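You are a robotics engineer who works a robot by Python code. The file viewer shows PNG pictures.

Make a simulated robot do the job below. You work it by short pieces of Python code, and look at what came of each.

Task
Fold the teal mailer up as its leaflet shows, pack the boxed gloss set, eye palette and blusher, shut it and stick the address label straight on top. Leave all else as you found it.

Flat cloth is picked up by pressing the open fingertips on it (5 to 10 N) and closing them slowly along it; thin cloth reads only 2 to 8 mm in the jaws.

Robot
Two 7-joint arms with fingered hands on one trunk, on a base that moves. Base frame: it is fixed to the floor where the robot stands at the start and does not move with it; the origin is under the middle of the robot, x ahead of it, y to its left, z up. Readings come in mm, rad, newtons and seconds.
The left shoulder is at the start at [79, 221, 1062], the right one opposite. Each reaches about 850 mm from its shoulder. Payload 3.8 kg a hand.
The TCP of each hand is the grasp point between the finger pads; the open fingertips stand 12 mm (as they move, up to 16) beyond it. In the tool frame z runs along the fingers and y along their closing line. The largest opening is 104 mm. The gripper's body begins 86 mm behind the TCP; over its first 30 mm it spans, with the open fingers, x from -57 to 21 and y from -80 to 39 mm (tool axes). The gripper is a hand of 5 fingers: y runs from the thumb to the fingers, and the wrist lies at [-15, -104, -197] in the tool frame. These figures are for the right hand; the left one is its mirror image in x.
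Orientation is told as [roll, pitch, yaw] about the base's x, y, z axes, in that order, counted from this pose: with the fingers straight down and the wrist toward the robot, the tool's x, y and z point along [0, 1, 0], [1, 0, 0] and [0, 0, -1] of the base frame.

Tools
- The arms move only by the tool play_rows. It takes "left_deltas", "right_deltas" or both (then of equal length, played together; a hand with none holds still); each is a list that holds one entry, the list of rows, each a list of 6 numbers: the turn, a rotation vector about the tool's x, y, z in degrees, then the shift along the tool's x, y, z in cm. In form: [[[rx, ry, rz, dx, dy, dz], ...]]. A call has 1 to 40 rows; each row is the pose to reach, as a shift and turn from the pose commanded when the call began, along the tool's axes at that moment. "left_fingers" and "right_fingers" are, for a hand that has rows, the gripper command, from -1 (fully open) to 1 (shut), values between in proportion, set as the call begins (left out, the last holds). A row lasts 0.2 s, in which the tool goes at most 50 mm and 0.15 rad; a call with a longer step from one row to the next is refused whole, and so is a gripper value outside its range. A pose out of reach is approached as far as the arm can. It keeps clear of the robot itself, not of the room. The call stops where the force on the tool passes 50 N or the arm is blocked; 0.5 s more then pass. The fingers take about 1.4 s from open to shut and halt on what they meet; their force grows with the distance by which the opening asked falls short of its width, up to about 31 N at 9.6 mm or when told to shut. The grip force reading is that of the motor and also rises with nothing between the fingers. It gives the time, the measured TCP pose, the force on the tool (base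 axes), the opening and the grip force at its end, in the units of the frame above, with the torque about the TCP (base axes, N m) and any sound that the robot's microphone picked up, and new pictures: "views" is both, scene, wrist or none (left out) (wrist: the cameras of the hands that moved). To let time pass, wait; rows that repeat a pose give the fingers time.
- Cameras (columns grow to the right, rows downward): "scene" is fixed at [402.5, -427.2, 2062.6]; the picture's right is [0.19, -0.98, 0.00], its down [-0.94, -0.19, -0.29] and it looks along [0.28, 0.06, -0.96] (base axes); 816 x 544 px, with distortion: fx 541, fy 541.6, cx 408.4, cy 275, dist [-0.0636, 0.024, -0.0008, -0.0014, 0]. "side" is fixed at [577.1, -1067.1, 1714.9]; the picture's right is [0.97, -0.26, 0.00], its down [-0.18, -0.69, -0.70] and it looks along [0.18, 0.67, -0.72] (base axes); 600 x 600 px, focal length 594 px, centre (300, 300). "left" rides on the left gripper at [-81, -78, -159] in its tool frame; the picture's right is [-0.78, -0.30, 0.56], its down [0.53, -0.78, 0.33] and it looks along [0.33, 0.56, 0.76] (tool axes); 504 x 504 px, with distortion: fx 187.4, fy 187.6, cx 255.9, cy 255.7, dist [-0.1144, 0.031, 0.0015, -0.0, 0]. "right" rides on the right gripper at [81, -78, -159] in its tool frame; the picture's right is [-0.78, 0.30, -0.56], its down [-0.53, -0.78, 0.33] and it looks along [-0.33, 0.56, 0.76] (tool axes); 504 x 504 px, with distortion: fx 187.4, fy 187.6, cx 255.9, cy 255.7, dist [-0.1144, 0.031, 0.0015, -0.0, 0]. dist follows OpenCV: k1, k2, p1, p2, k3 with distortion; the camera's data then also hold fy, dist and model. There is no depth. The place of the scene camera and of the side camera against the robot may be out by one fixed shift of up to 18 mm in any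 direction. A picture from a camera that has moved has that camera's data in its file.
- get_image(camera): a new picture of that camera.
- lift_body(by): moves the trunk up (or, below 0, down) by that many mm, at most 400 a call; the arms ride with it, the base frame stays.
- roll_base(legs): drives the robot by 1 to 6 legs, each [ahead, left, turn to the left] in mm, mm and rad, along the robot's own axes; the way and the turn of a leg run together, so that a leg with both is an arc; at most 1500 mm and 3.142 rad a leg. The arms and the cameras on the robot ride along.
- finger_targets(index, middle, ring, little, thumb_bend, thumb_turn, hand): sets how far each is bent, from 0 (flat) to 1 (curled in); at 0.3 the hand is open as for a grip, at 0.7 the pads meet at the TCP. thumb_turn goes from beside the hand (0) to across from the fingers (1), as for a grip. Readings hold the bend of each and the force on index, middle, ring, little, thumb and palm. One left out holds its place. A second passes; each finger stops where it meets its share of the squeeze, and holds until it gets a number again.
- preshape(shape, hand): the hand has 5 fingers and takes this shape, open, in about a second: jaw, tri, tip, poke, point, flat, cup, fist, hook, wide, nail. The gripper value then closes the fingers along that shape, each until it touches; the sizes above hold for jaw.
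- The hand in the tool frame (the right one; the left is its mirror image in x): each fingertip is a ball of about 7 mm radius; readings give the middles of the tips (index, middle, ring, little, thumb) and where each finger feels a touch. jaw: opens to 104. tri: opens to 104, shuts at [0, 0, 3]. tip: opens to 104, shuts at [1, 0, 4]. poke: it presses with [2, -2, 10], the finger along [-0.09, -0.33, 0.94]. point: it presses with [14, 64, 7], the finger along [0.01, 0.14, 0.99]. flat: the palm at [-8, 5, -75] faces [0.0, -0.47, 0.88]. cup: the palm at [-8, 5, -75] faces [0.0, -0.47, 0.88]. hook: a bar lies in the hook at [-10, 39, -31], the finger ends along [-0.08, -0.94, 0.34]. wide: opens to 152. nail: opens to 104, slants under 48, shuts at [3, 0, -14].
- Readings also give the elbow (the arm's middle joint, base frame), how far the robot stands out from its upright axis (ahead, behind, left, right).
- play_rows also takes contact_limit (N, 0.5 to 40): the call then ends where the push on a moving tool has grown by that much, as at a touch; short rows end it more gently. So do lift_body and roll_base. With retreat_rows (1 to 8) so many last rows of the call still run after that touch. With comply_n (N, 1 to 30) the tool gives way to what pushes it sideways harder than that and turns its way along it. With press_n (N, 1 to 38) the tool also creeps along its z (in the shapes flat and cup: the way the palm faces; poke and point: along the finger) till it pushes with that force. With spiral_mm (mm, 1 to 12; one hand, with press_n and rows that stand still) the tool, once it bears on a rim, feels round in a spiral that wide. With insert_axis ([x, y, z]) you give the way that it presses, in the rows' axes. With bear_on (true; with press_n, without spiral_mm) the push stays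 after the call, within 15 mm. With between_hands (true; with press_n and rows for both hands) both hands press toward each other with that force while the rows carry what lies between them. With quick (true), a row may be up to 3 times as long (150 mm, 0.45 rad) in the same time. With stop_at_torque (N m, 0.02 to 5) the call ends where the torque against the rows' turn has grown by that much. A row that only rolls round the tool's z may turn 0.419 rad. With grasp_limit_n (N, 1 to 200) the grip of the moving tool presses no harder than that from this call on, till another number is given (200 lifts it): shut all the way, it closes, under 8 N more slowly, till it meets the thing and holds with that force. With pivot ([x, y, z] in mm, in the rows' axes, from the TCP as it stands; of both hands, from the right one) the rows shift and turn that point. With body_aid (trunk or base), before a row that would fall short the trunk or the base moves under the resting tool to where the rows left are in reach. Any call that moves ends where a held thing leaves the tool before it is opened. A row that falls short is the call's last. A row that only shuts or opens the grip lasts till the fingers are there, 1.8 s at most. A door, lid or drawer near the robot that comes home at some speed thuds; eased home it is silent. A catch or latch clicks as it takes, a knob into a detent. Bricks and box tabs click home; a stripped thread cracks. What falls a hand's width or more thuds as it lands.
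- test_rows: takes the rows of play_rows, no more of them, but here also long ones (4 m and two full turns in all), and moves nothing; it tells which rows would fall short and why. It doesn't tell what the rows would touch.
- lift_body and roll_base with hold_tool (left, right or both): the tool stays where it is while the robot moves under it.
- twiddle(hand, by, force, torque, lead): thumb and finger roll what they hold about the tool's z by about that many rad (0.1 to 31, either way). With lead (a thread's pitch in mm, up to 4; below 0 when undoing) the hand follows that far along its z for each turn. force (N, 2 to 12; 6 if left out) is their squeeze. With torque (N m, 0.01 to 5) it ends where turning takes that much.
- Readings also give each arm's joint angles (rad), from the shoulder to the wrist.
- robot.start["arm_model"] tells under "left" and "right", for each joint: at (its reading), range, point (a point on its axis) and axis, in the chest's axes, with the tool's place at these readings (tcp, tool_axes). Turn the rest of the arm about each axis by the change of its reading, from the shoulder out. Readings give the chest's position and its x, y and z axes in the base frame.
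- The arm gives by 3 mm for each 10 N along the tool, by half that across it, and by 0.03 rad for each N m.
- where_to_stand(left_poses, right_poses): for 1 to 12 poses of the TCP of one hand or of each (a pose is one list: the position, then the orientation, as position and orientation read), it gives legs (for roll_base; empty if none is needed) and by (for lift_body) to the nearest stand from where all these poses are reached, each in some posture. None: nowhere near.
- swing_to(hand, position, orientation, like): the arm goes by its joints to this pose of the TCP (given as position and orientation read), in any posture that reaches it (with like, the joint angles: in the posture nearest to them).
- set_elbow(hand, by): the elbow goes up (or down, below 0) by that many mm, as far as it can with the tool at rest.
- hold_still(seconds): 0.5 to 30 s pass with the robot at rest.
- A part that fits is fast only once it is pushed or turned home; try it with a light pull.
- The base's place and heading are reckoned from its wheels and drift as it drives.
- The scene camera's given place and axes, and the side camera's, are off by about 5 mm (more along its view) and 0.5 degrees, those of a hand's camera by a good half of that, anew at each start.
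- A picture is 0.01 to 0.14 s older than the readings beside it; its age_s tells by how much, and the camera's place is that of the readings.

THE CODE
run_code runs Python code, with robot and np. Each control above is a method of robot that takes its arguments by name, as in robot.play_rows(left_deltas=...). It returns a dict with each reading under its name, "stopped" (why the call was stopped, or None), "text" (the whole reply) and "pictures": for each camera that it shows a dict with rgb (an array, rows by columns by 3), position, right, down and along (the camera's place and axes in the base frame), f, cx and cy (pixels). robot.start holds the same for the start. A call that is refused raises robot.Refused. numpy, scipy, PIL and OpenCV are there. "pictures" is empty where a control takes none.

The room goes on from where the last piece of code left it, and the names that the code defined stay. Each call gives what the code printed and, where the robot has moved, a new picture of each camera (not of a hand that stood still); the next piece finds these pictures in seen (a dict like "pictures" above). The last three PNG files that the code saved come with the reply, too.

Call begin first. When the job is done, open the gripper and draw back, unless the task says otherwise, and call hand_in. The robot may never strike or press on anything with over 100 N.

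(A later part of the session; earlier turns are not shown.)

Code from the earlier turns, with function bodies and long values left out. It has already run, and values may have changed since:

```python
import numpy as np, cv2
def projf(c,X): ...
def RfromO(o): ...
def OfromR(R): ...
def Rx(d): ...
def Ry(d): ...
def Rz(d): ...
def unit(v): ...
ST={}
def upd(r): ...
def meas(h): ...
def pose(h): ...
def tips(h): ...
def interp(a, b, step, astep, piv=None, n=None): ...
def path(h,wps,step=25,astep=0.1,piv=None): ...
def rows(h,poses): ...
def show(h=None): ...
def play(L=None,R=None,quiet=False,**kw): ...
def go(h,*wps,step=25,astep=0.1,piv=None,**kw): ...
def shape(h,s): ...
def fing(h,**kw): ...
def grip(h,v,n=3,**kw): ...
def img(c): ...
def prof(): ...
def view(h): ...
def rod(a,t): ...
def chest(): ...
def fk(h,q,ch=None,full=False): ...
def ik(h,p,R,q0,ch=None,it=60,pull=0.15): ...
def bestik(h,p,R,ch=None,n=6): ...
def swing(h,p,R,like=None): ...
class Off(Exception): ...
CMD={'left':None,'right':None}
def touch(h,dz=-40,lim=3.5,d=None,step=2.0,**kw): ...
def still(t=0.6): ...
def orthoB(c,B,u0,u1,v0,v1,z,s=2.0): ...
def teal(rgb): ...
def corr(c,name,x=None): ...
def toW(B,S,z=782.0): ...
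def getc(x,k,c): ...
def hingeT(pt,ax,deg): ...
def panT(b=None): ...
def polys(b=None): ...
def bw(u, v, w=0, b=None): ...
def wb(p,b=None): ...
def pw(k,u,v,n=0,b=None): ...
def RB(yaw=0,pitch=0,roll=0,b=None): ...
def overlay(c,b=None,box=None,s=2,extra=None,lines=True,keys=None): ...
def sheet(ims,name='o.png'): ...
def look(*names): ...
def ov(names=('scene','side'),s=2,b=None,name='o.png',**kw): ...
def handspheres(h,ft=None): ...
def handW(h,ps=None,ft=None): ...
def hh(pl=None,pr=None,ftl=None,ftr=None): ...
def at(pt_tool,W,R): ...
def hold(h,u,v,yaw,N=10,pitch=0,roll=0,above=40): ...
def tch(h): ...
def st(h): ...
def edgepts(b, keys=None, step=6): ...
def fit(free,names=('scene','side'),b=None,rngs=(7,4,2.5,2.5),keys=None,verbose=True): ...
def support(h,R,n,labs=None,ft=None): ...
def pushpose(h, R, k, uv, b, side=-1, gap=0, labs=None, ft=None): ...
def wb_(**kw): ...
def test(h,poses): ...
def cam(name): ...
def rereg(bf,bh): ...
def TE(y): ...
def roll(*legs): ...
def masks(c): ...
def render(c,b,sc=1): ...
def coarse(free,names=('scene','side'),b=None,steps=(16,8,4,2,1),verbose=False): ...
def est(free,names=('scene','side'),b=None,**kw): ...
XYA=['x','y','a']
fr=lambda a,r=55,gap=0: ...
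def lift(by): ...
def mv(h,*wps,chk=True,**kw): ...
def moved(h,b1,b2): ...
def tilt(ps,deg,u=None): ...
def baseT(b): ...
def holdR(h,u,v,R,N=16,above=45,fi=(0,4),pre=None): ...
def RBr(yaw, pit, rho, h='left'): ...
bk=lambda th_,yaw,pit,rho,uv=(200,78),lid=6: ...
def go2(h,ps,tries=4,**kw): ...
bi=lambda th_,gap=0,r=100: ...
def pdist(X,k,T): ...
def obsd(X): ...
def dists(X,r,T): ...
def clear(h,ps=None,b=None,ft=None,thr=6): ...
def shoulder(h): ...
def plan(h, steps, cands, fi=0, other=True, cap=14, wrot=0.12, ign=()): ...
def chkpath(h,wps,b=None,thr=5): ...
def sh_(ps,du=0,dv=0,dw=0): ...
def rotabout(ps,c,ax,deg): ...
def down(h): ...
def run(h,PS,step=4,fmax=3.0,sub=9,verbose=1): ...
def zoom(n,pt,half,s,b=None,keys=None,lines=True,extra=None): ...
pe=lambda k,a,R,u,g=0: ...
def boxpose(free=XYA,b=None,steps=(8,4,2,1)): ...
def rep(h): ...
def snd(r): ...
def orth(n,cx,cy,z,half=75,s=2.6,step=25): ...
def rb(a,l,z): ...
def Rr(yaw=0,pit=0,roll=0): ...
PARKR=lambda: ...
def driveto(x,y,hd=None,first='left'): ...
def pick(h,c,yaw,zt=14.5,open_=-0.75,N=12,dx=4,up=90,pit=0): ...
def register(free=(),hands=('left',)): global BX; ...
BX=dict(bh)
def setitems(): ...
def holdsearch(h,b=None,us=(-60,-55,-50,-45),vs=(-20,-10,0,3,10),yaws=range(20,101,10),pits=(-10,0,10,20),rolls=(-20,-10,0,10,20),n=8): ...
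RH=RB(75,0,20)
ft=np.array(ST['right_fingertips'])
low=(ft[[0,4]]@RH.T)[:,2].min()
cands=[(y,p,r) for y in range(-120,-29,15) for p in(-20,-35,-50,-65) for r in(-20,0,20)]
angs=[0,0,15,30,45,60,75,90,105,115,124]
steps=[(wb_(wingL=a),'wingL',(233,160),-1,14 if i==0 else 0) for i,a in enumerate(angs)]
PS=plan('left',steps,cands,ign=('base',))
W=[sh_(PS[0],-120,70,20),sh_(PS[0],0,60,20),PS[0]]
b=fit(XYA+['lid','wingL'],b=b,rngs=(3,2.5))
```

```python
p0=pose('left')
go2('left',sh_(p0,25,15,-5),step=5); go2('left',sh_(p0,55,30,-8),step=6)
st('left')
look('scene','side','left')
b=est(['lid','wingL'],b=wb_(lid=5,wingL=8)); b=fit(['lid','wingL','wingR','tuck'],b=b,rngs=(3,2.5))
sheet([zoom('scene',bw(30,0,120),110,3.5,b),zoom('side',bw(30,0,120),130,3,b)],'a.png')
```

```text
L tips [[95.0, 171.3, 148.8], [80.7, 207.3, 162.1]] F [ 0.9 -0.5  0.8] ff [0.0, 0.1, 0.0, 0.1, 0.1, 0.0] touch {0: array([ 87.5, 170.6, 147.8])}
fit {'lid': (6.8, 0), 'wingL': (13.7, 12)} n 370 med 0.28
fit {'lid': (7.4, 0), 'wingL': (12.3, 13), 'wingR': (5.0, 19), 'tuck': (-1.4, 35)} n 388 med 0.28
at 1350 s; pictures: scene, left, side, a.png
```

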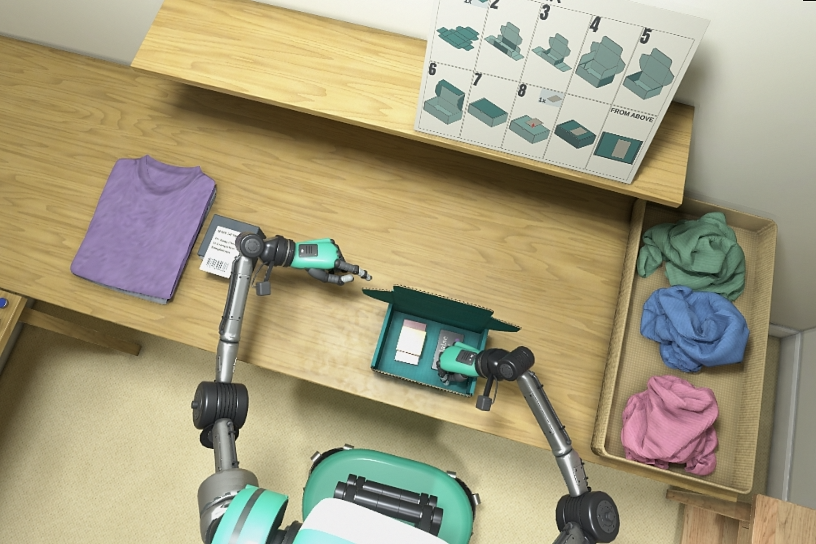

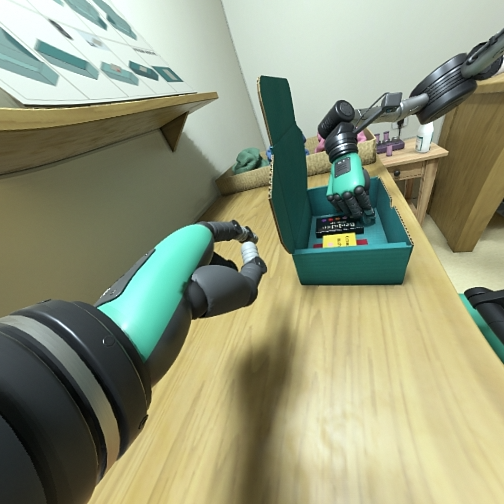

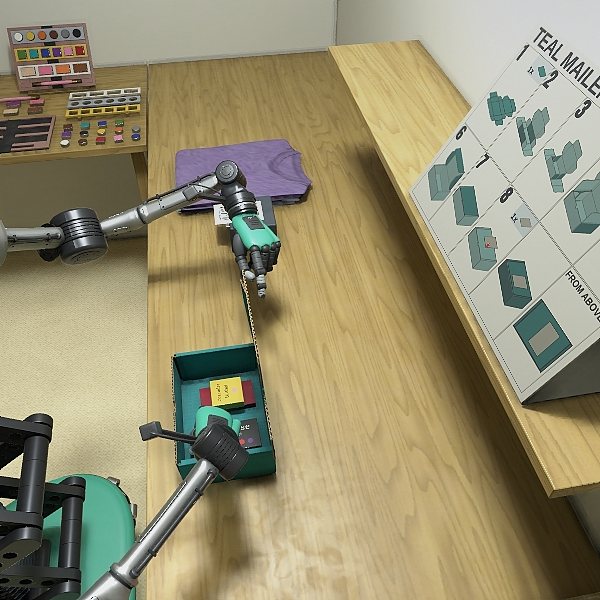

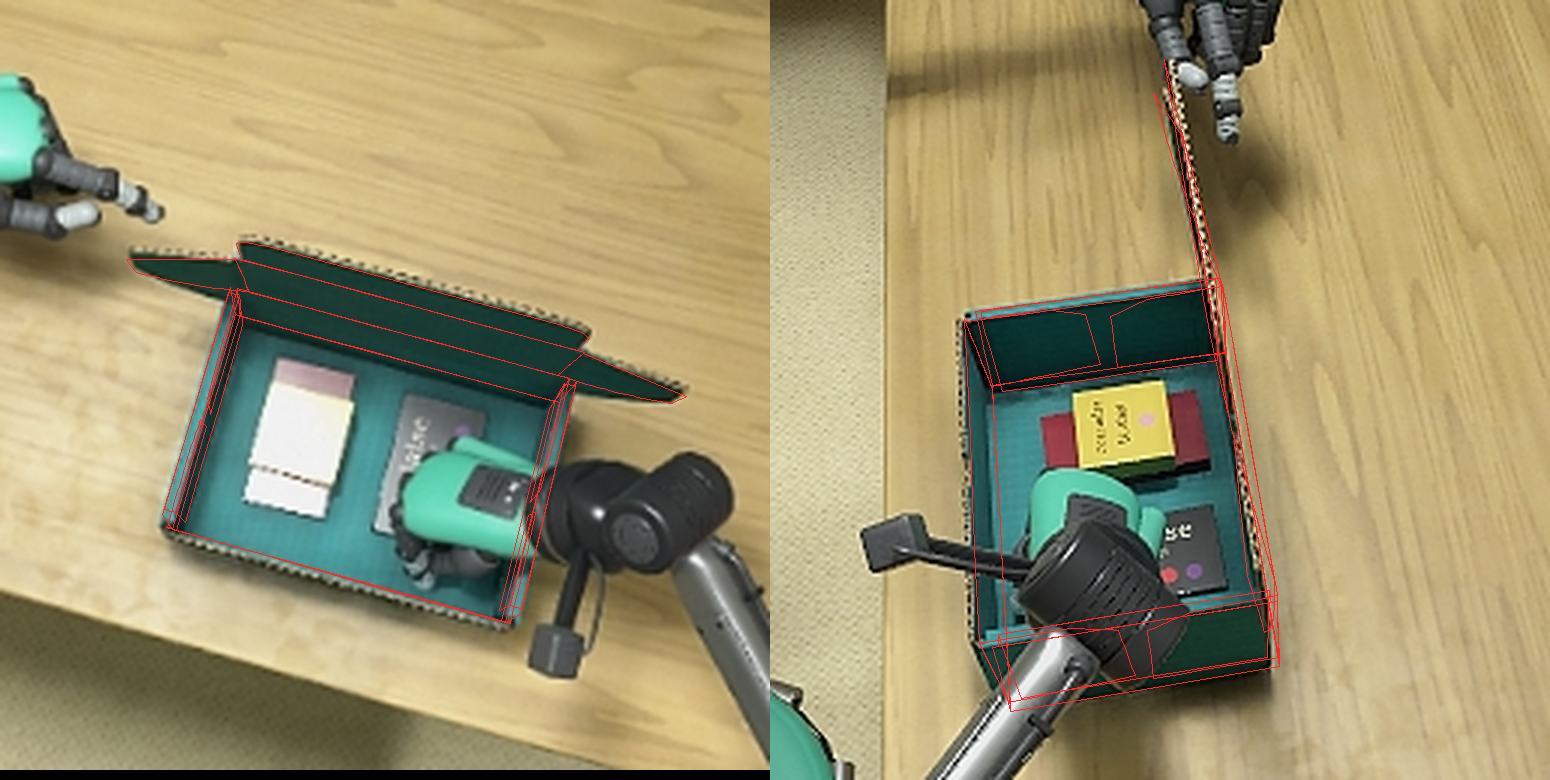

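```python
BX.update(x=596.2,y=-461.2,lid=6.5,wingL=10,wingR=2,tuck=0); setitems()
sch=[(10,6.5),(10,6.5),(25,12),(40,13),(55,13),(70,12),(85,10),(100,8),(112,6),(122,5)]
steps=[(wb_(wingL=a,lid=l),'wingL',(225,165),-1,12 if i==0 else 0) for i,(a,l) in enumerate(sch)]
cands=[(y,p,r) for y in range(-120,-59,15) for p in(-20,-35,-50) for r in(-20,0,20)]
PS=plan('left',steps,cands,ign=('base',))
go2('left',PS[0],step=6)
ok=run('left',PS[1:6],fmax=3.5)
look('scene','side')
b=est(['lid','wingL'],b=wb_(lid=12,wingL=70))
sheet([zoom('scene',bw(30,0,120),110,3.5,b),zoom('side',bw(30,0,120),130,3,b)],'a.png'); st('left'); st('right')
```

```text
10 (-60, -35, -20) {} hh 207 ik 0 31
10 (-60, -35, -20) {'wingL:f0': 2} hh 200 ik 0 33
25 (-60, -35, -20) {'wingL:f0': 4} hh 189 ik 0 35
40 (-60, -35, -20) {'wingL:f0': 6} hh 178 ik 0 37
55 (-60, -35, -20) {} hh 166 ik 0 38
70 (-60, -35, -20) {} hh 151 ik 0 40
85 (-60, -35, -20) {} hh 137 ik 0 41
100 (-60, -35, -20) {} hh 123 ik 0 42
112 (-60, -35, -20) {} hh 114 ik 0 43
122 (-60, -35, -20) {'wingL:f0': 6} hh 108 ik 0 44
  [ 69. 165. 146.] {0: (0.4, [63, 164, 146])} 
  [ 47. 162. 142.] {0: (1.5, [43, 160, 140])} 
  [ 35. 159. 139.] {0: (2.4, [32, 149, 139])} 
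  [ 18. 145. 137.] {0: (2.1, [16, 136, 138])} 
  [ 13. 132. 137.] {0: (1.7, [11, 125, 136])} 
fit {'lid': (13.5, 44), 'wingL': (75.4, 41)} n 469 med 0.34
L tips [[13.4, 132.0, 136.5], [-2.5, 170.3, 139.1]] F [1.3 1.1 0.6] ff [1.7, 0.0, 0.1, 0.0, 0.0, 0.0] touch {0: array([ 11.3, 124.8, 135.5])}
R tips [[-61.2, -56.2, 12.3], [-49.2, -50.6, 9.9]] F [-1.8 -3.6 14.1] ff [0.1, 0.1, 0.0, 0.0, 26.0, 0.0] touch {4: array([-49.4, -52.2,   9.2])}
at 1362 s; pictures: scene, left, side, a.png
```

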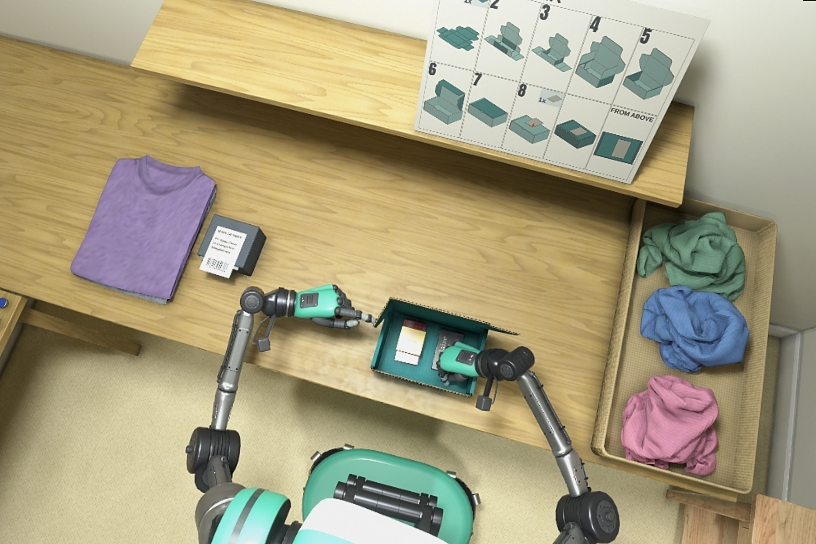

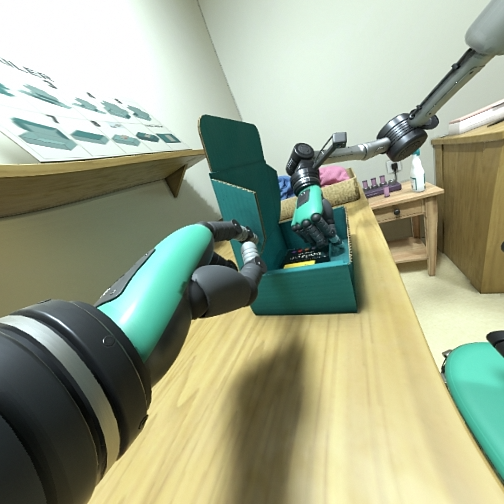

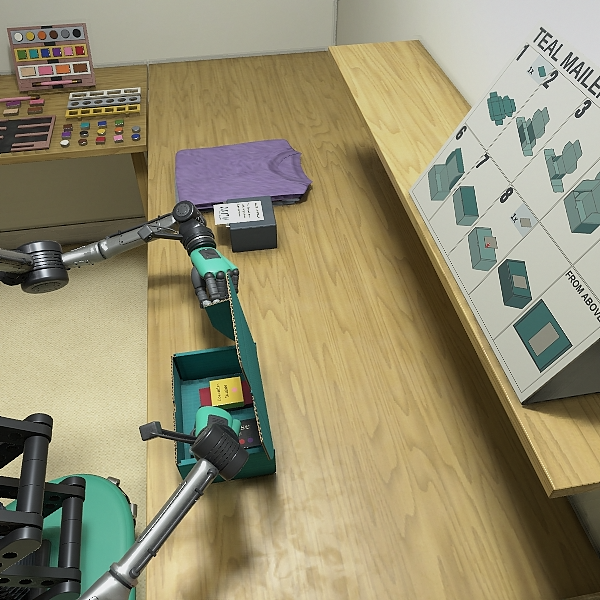

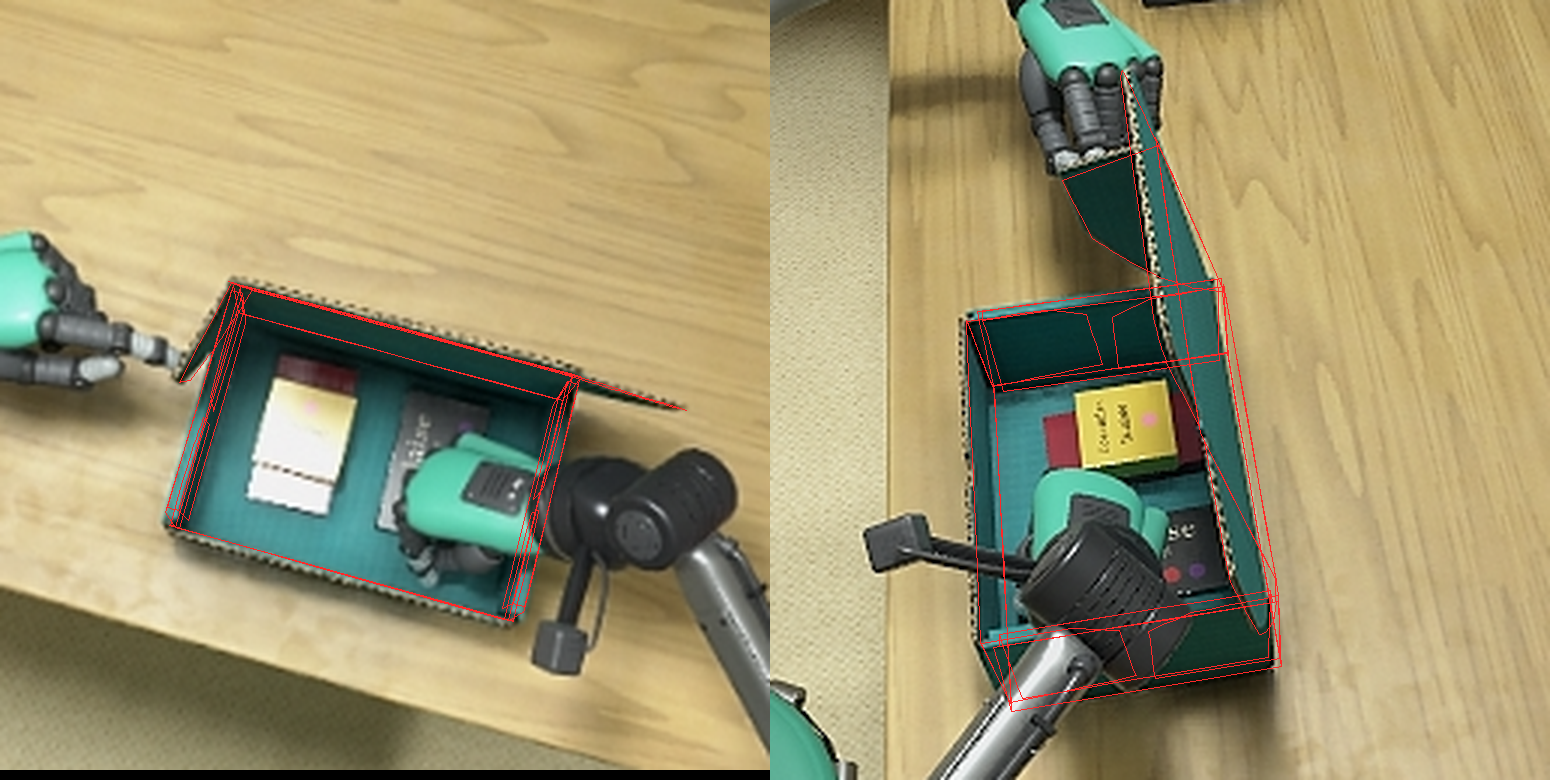

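```python
ok=run('left',PS[6:9],fmax=3.5)
look('scene','side'); b=est(['lid','wingL'],b=wb_(lid=6,wingL=112))
for ps in (PS[7],PS[6],sh_(PS[5],3,12,0)): go2('left',ps,step=5)
look('scene','side','left')
b=est(['lid','wingL'],b=wb_(lid=6,wingL=85))
sheet([zoom('scene',bw(30,0,120),110,3.5,b),zoom('side',bw(30,0,120),130,3,b)],'a.png'); st('left'); st('right')
```

```text
[  6. 119. 136.] {0: (1.4, [5, 111, 137])} 
  [  9. 104. 138.] {0: (1.5, [7, 95, 139])} 
  [ 14.  89. 143.] {0: (1.8, [19, 82, 142])} 
fit {'lid': (4.1, 55), 'wingL': (115.9, 29)} n 510 med 0.42
fit {'lid': (3.9, 52), 'wingL': (79.8, 45)} n 522 med 0.42
L tips [[17.4, 146.7, 135.6], [0.2, 184.4, 138.3]] F [-0.2  0.7  0. ] ff [0.0, 0.1, 0.1, 0.0, 0.0, 0.1] touch {0: array([ 17.1, 137.5, 135.1])}
R tips [[-61.5, -56.4, 12.6], [-49.1, -50.5, 9.9]] F [-0.9 -3.1 13.2] ff [0.0, 0.0, 0.1, 0.0, 25.1, 0.0] touch {4: array([-50.1, -51.9,   8.2])}
at 1371 s; pictures: scene, left, side, a.png
```

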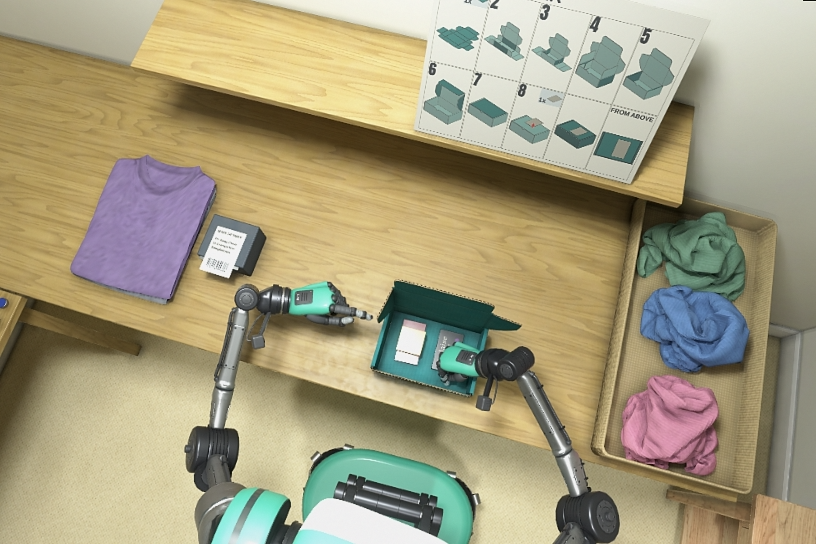

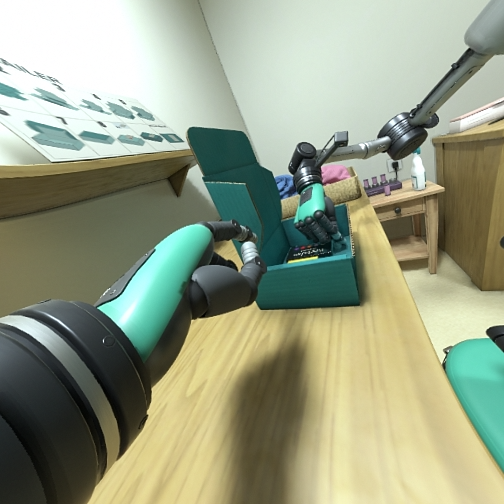

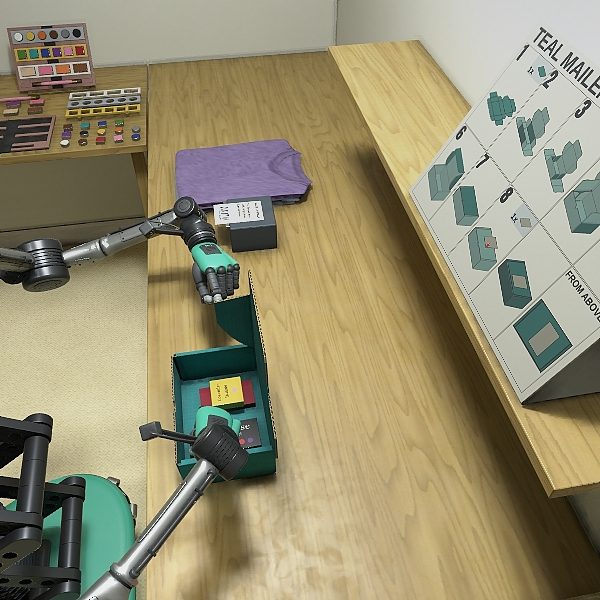

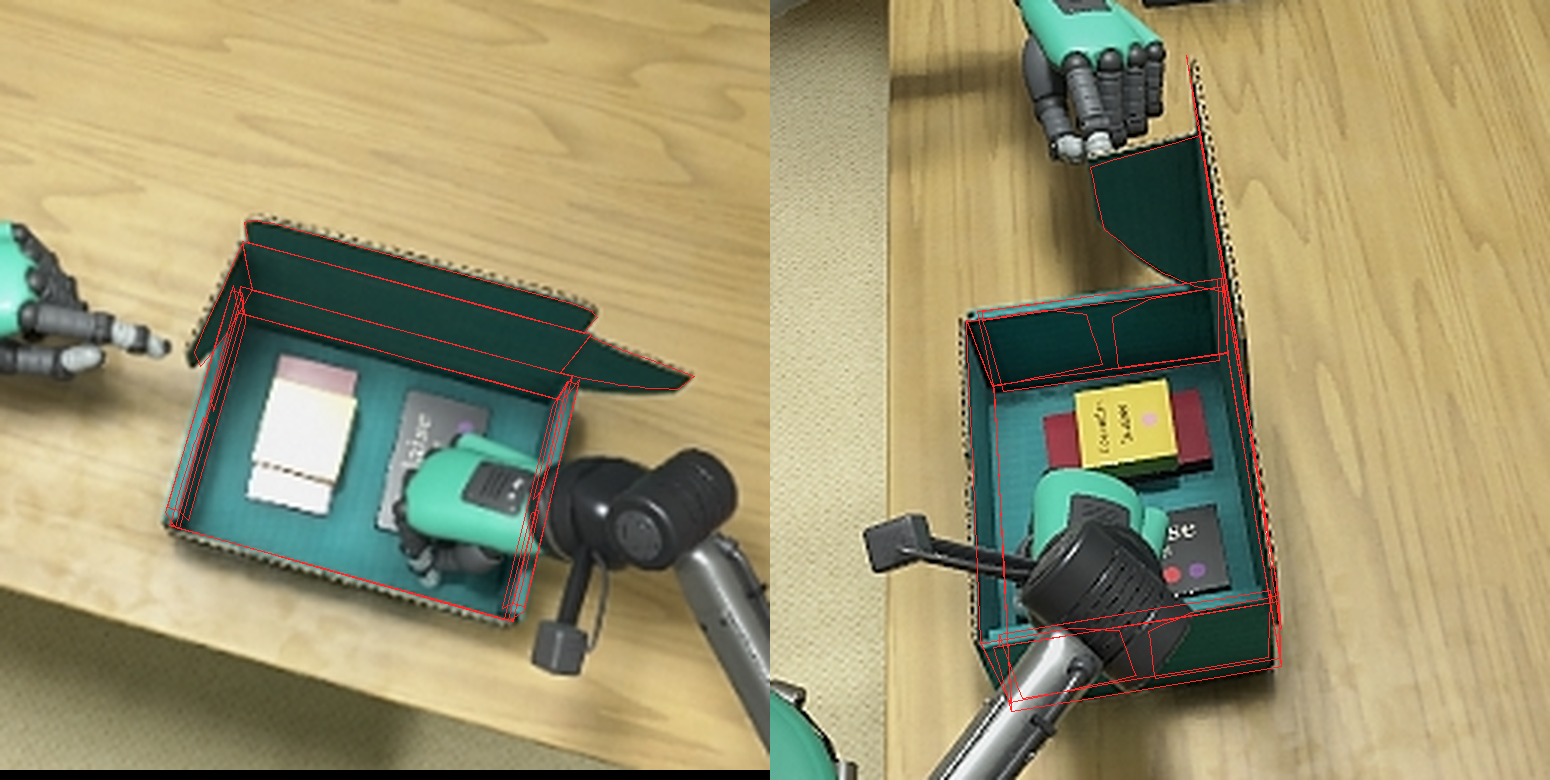

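```python
BX.update(lid=4,wingL=80)
RW=PS[8][1]
P2=[pushpose('left',RW,'wingL',(225,163),wb_(wingL=a,lid=l),labs=['t0']) for a,l in [(85,4),(100,4),(112,4),(120,3),(126,2)]]
print(clear('left',P2[-1],wb_(wingL=128,lid=2),thr=12))
ok=run('left',P2,fmax=3.5)
look('scene','side'); b=est(['lid','wingL'],b=wb_(lid=2,wingL=128))
for ps in (P2[2],P2[1],P2[0],sh_(P2[0],3,20,0)): go2('left',ps,step=5)
look('scene','side','left')
b=est(['lid','wingL'],b=wb_(lid=3,wingL=92))
sheet([zoom('scene',bw(30,0,120),110,3.5,b),zoom('side',bw(30,0,120),130,3,b)],'a.png'); st('left'); st('right')
```

```text
{'wingL:t0': 2, 'wingL:f0': 8}
  [ 14. 117. 143.] {0: (0.5, [12, 107, 144])} 
  [ 15. 103. 145.] {0: (0.9, [19, 97, 144])} 
  [ 17.  89. 143.] {0: (1.5, [22, 83, 142])} 
  [ 20.  86. 143.] {0: (1.6, [26, 79, 143])} 
  [ 22.  76. 146.] {0: (1.7, [28, 69, 146])} 
fit {'lid': (2.6, 27), 'wingL': (130.8, 17)} n 456 med 0.41
fit {'lid': (3.2, 31), 'wingL': (92.3, 28)} n 484 med 0.42
L tips [[18.4, 139.1, 144.1], [2.5, 177.8, 147.2]] F [-0.1  1.4  0.1] ff [0.0, 0.0, 0.0, 0.1, 0.1, 0.1] touch {0: array([ 15.9, 130.6, 143.8])}
R tips [[-61.9, -56.9, 13.4], [-49.0, -50.7, 9.8]] F [-0.7 -3.4 13.1] ff [0.1, 0.0, 0.0, 0.0, 24.6, 0.1] touch {4: array([-50.6, -52.7,  10. ])}
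at 1384 s; pictures: scene, left, side, a.png
```

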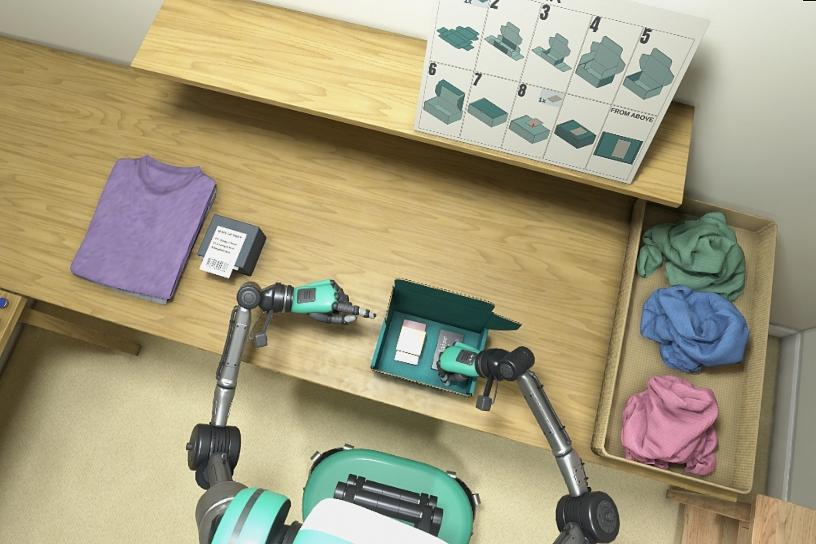

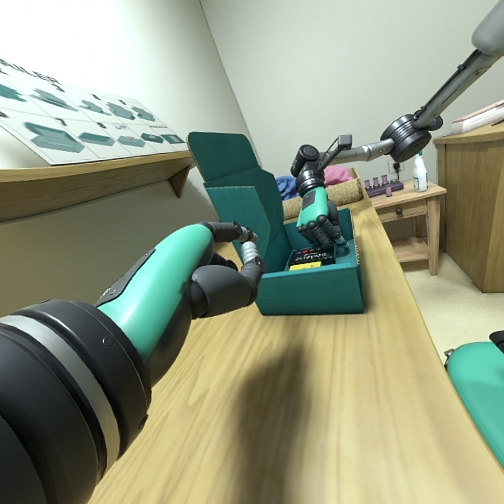

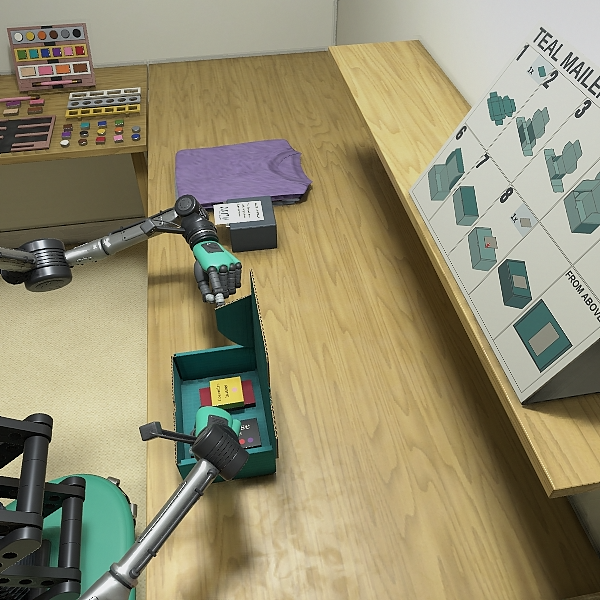

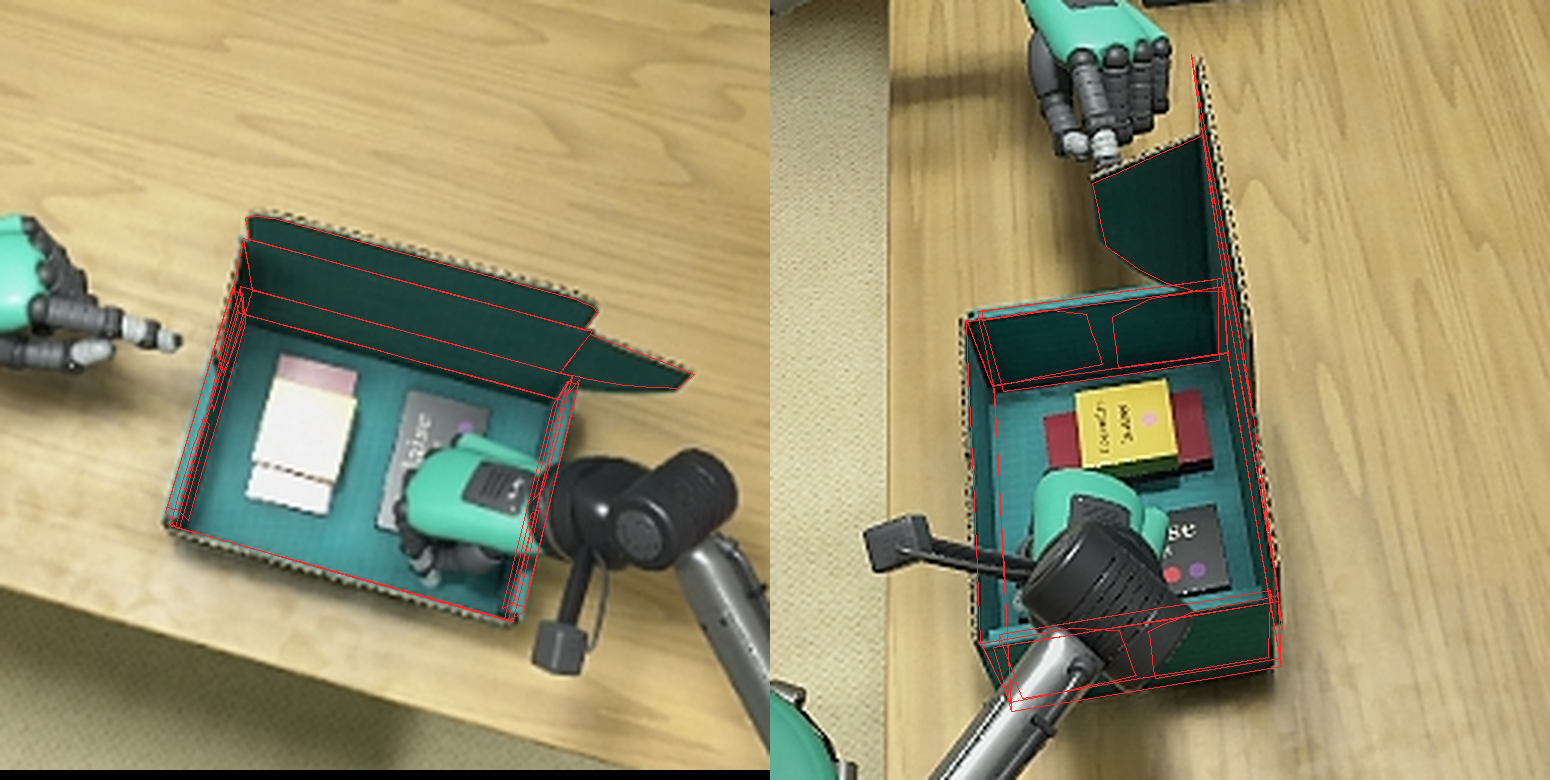

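```python
BX.update(lid=3.2,wingL=92.3)
mv('left',sh_(pose('left'),-60,60,20))
p,R=meas('right'); CMD['right']=None
go2('right',(p+[0,0,25],R),step=5); mv('right',(p+[0,0,130],R),(bw(-90,-200,170),RB(60,-10)))
shape('left','tip'); grip('left',1,8,grasp_limit_n=12); shape('right','point')
look('scene','side','right')
b=est(XYA+['lid','wingL','wingR'])
print(ST['left_fingertips'])
for x in holdsearch('left',vs=(-20,-10,-3,3,10,30),us=(-58,-54,-50,-40,-30,-20,-10),yaws=range(0,91,15),n=12): print(x)
sheet([zoom('scene',bw(0,0,20),60,7,b,lines=False),zoom('side',bw(0,0,20),70,6,b,lines=False)],'a.png')
```

```text
fit {'x': 595.4, 'y': -460.7, 'a': -5.3, 'lid': (2.8, 37), 'wingL': (90.7, 28), 'wingR': (5.0, 52)} n 539 med 0.29
[[-3.7, 1.8, 3.1], [8.4, -4.1, -54.1], [25.2, -5.9, -61.8], [36.2, -6.8, -67.6], [4.1, -7.0, 3.6]]
(np.float64(5.1), np.float64(6.7), -75, 10, -10, [-58.0, -30.0, 11.0])
(np.float64(4.8), np.float64(6.4), -90, 20, 0, [-54.0, -3.0, 12.0])
(np.float64(4.8), np.float64(5.6), -90, 10, 0, [-54.0, -10.0, 12.0])
(np.float64(4.8), np.float64(4.8), -90, 0, 0, [-58.0, -30.0, 12.0])
(np.float64(4.5), np.float64(6.1), -75, 20, 0, [-54.0, -3.0, 12.0])
(np.float64(4.4), np.float64(4.4), -75, 0, 0, [-50.0, -10.0, 12.0])
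(np.float64(4.3), np.float64(5.9), -90, 10, -10, [-58.0, -30.0, 11.0])
(np.float64(3.8), np.float64(6.2), -90, 20, -10, [-58.0, -10.0, 11.0])
(np.float64(3.8), np.float64(4.6), -75, 10, 0, [-50.0, -10.0, 12.0])
(np.float64(3.8), np.float64(4.6), -90, -10, 0, [-58.0, 3.0, 13.0])
(np.float64(3.4), np.float64(5.8), -75, 20, -10, [-58.0, 10.0, 11.0])
(np.float64(3.0), np.float64(4.6), -75, -10, -10, [-54.0, -3.0, 14.0])
at 1401 s; pictures: scene, right, left, side, a.png
```

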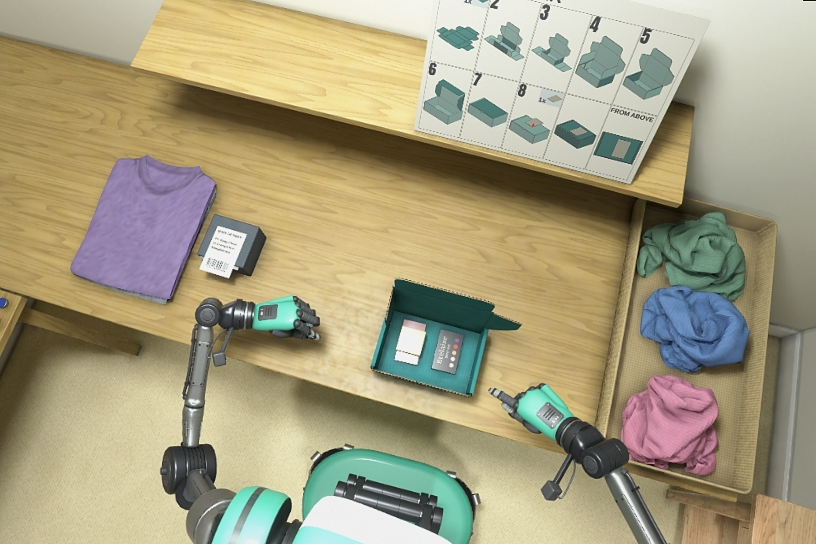

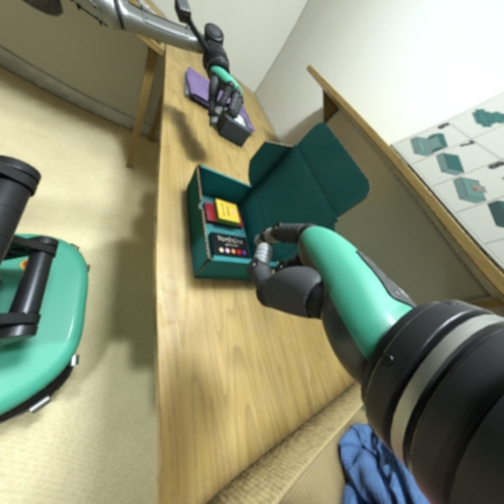

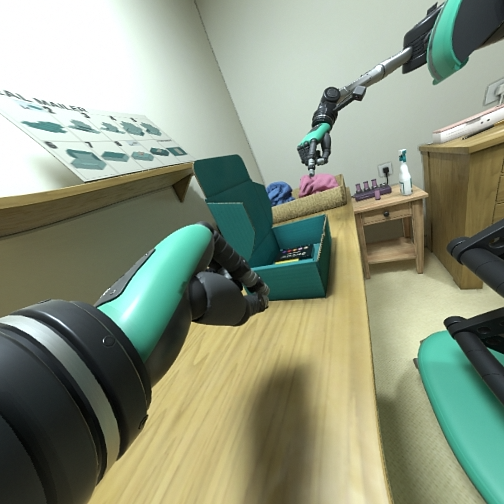

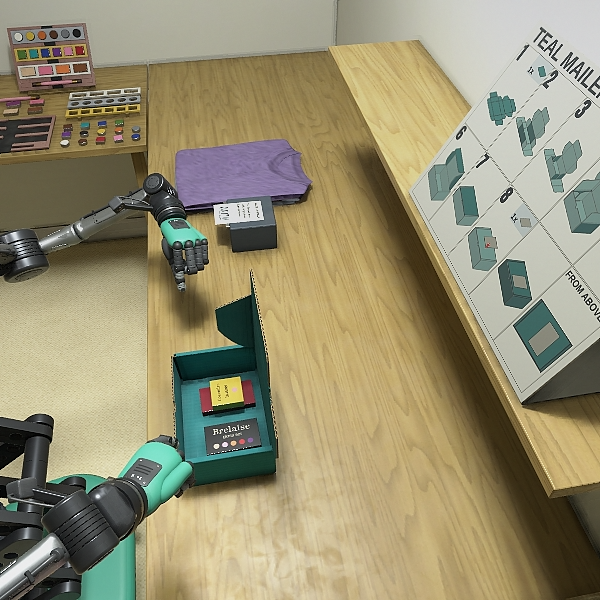

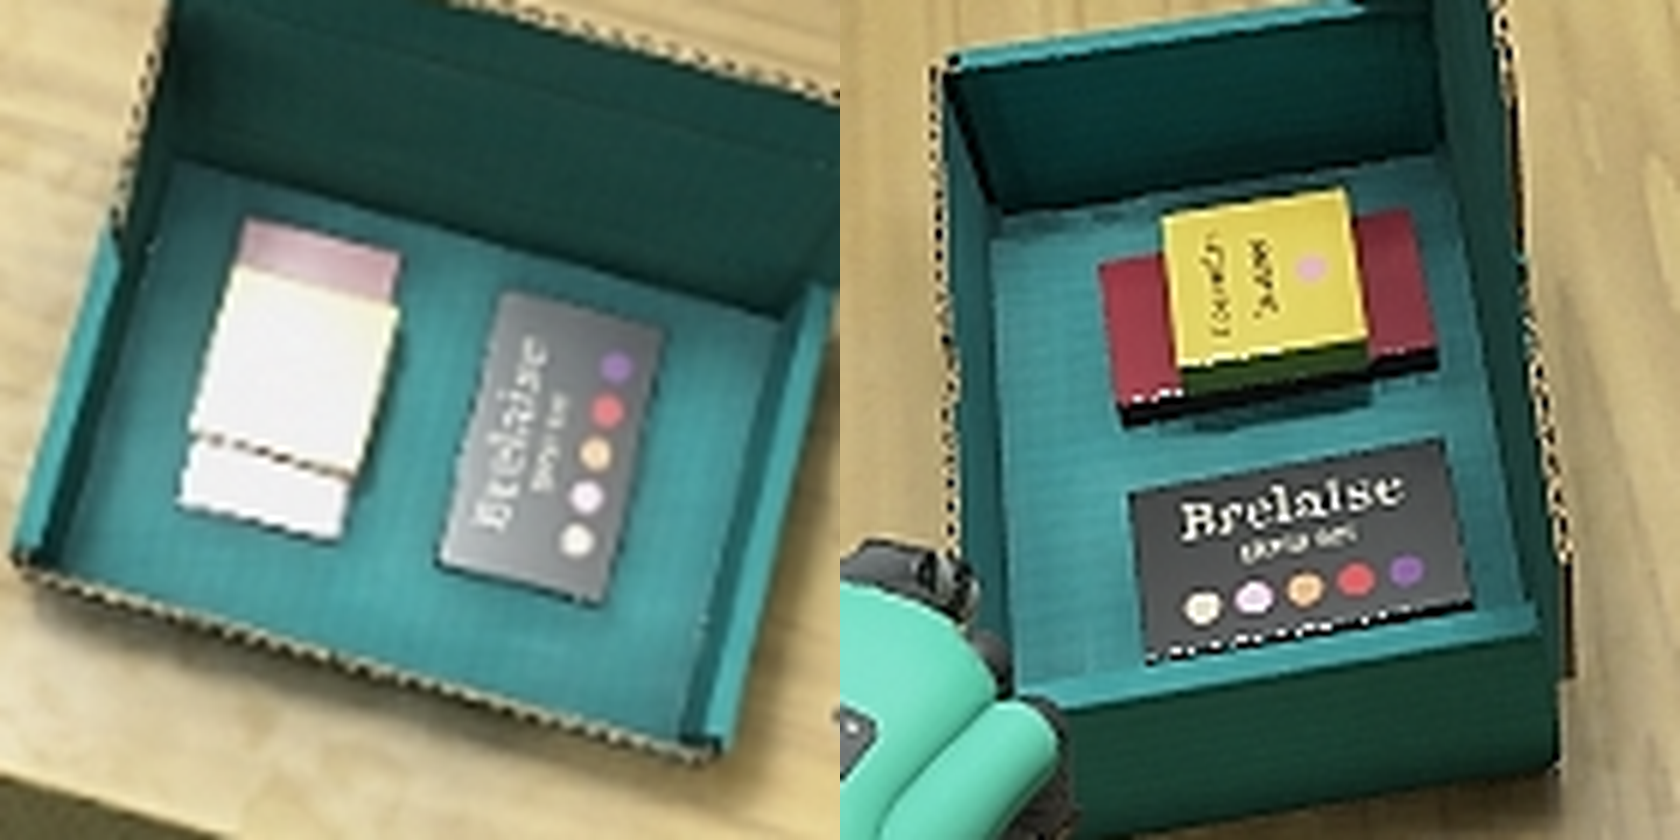

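```python
BX.update(x=596.0,y=-460.8,a=-5.2,lid=2.8,wingL=91,wingR=4); setitems()
RH=RB(-78,10,-8)
ft=np.array(ST['left_fingertips']); low=(ft[[0,4]]@RH.T)[:,2].min()
W=[(bw(-100,150,190),RH),(bw(-90,0,150),RH),(bw(-56,-6,130-low),RH),(bw(-56,-6,45-low),RH),(bw(-56,-6,9-low),RH)]
print(chkpath('left',W,thr=12))
mv('left',*W[:2])
holdR('left',-56,-6,RH,N=15,pre=130)
sch=[(4,2.8),(4,2.8),(16,9),(28,13),(40,14),(55,14),(70,13),(85,10),(100,7),(112,4),(120,3),(127,2)]
steps=[(wb_(wingR=a,lid=l),'wingR',(225,-165),-1,12 if i==0 else 0) for i,(a,l) in enumerate(sch)]
cands=[(y,p,r) for y in range(60,121,15) for p in(-20,-35,-50) for r in(-20,0,20)]
PS=plan('right',steps,cands,ign=('base',))
W=[sh_(PS[0],-120,-70,30),sh_(PS[0],0,-60,20),PS[0]]
print(chkpath('right',W,thr=15))
```

```text
{'front:th': 9, 'front:t0': 10, 'wingL:wrist': 2, 'gloss:t4': 12, 'base:t4': 0, 'base:t0': 0, 'base:th': 11, 'base:f0': 10, 'gloss:f0': 10, 'pal:t4': 11, 'pal:th': 9, 'table:t0': 3, 'table:t4': 3, 'table:f0': 12}
L tips [[-58.2, -8.9, 9.7], [-55.6, 2.8, 9.5]] F [ 0.6 -0.1 14.1] ff [8.3, 0.0, 0.0, 0.0, 13.7, 0.0] touch {0: array([-58.9,  -7.8,   5.7]), 4: array([-54.3,   4. ,   3.8])}
4 (60, -20, 20) {} hh 149 ik 0 34
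4 (60, -20, 20) {'wingR:f0': 2} hh 142 ik 0 35
16 (60, -20, 20) {'wingR:f0': 4} hh 132 ik 0 37
28 (60, -20, 20) {'wingR:f0': 5} hh 123 ik 0 39
40 (60, -20, 20) {'wingR:f0': 6} hh 113 ik 0 40
55 (60, -20, 20) {} hh 100 ik 0 41
70 (60, -20, 20) {} hh 87 ik 0 43
85 (60, -20, 20) {'wingR:f0': 6} hh 76 ik 0 44
100 (60, -20, 20) {'wingR:f0': 5} hh 66 ik 0 43
112 (60, -20, 20) {'wingR:f0': 4} hh 62 ik 0 43
120 (60, -20, 20) {'wingR:f0': 4} hh 59 ik 0 44
127 (60, -20, 20) {'wingR:f0': 3} hh 57 ik 0 44
{'wingR:t0': 12, 'wingR:f0': 14}
at 1415 s; pictures: scene, left, side
```

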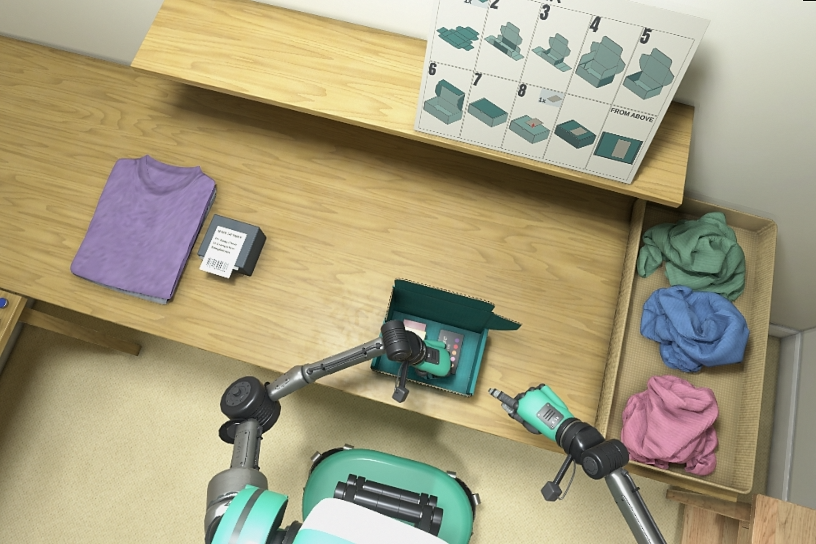

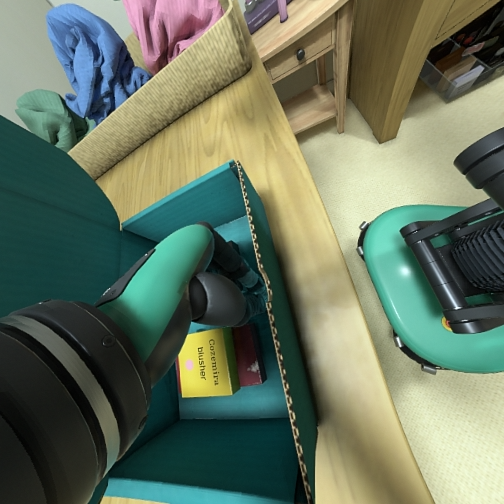

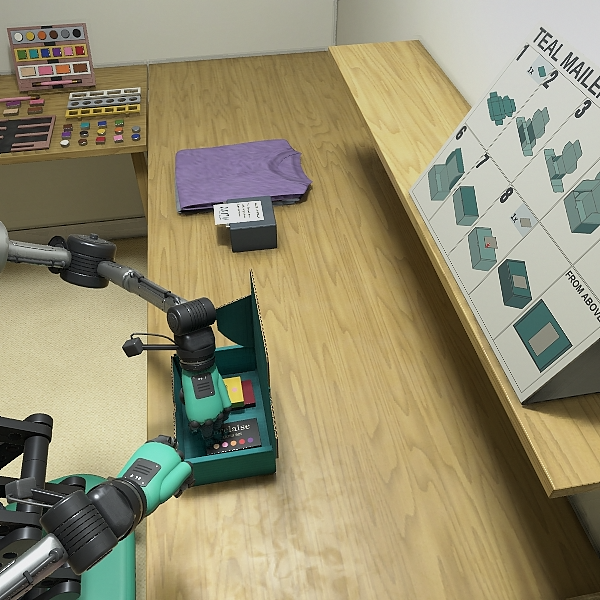

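```python
print(clear('left',None,wb_(lid=15),thr=15))
mv('right',*W)
ok=run('right',PS[1:7],fmax=3.5)
look('scene','side')
b=est(['lid','wingR'],b=wb_(lid=13,wingR=70)); b=fit(XYA+['lid','wingR','wingL'],b=b,rngs=(3,2.5))
sheet([zoom('scene',bw(30,0,120),110,3.5,b),zoom('side',bw(30,0,120),130,3,b)],'a.png'); st('left'); st('right')
```

```text
{'base:t4': 1, 'base:t0': 1, 'base:th': 12, 'base:f0': 10, 'front:t4': 14, 'front:t0': 12, 'front:th': 7, 'front:f0': 14, 'wingL:wrist': 2, 'gloss:f1': 11, 'gloss:t4': 13, 'gloss:f2': 14, 'gloss:t0': 11, 'gloss:f0': 9, 'pal:t4': 11, 'pal:th': 10, 'table:t4': 3, 'table:t0': 3, 'table:th': 14, 'table:f0': 12}
  [  81. -166.  146.] {} 
  [  62. -166.  147.] {0: (1.3, [58, -166, 146])} 
  [  42. -161.  142.] {0: (2.4, [37, -155, 140])} 
  [  32. -155.  139.] {0: (2.5, [31, -146, 138])} 
  [  19. -147.  136.] {0: (2.0, [17, -138, 135])} 
  [  11. -134.  135.] {0: (1.8, [9, -126, 132])} 
fit {'lid': (12.4, 23), 'wingR': (71.9, 11)} n 344 med 0.31
fit {'x': 595.5, 'y': -461.6, 'a': -5.1, 'lid': (12.4, 18), 'wingR': (72.9, 12), 'wingL': (89.4, 30)} n 349 med 0.27
L tips [[-58.8, -8.0, 9.4], [-55.4, 2.5, 9.6]] F [-0.5 -0.  14.5] ff [12.2, 0.0, 0.0, 0.0, 9.1, 0.0] touch {0: array([-59.3,  -9.3,   4.1]), 4: array([-54.6,   2.6,   5.1])}
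R tips [[10.7, -133.9, 134.5], [-3.6, -169.6, 147.8]] F [ 0.5 -1.9 -0.1] ff [1.8, 0.1, 0.0, 0.1, 0.0, 0.1] touch {0: array([   9.3, -125.7,  132. ])}
at 1431 s; pictures: scene, right, side, a.png
```

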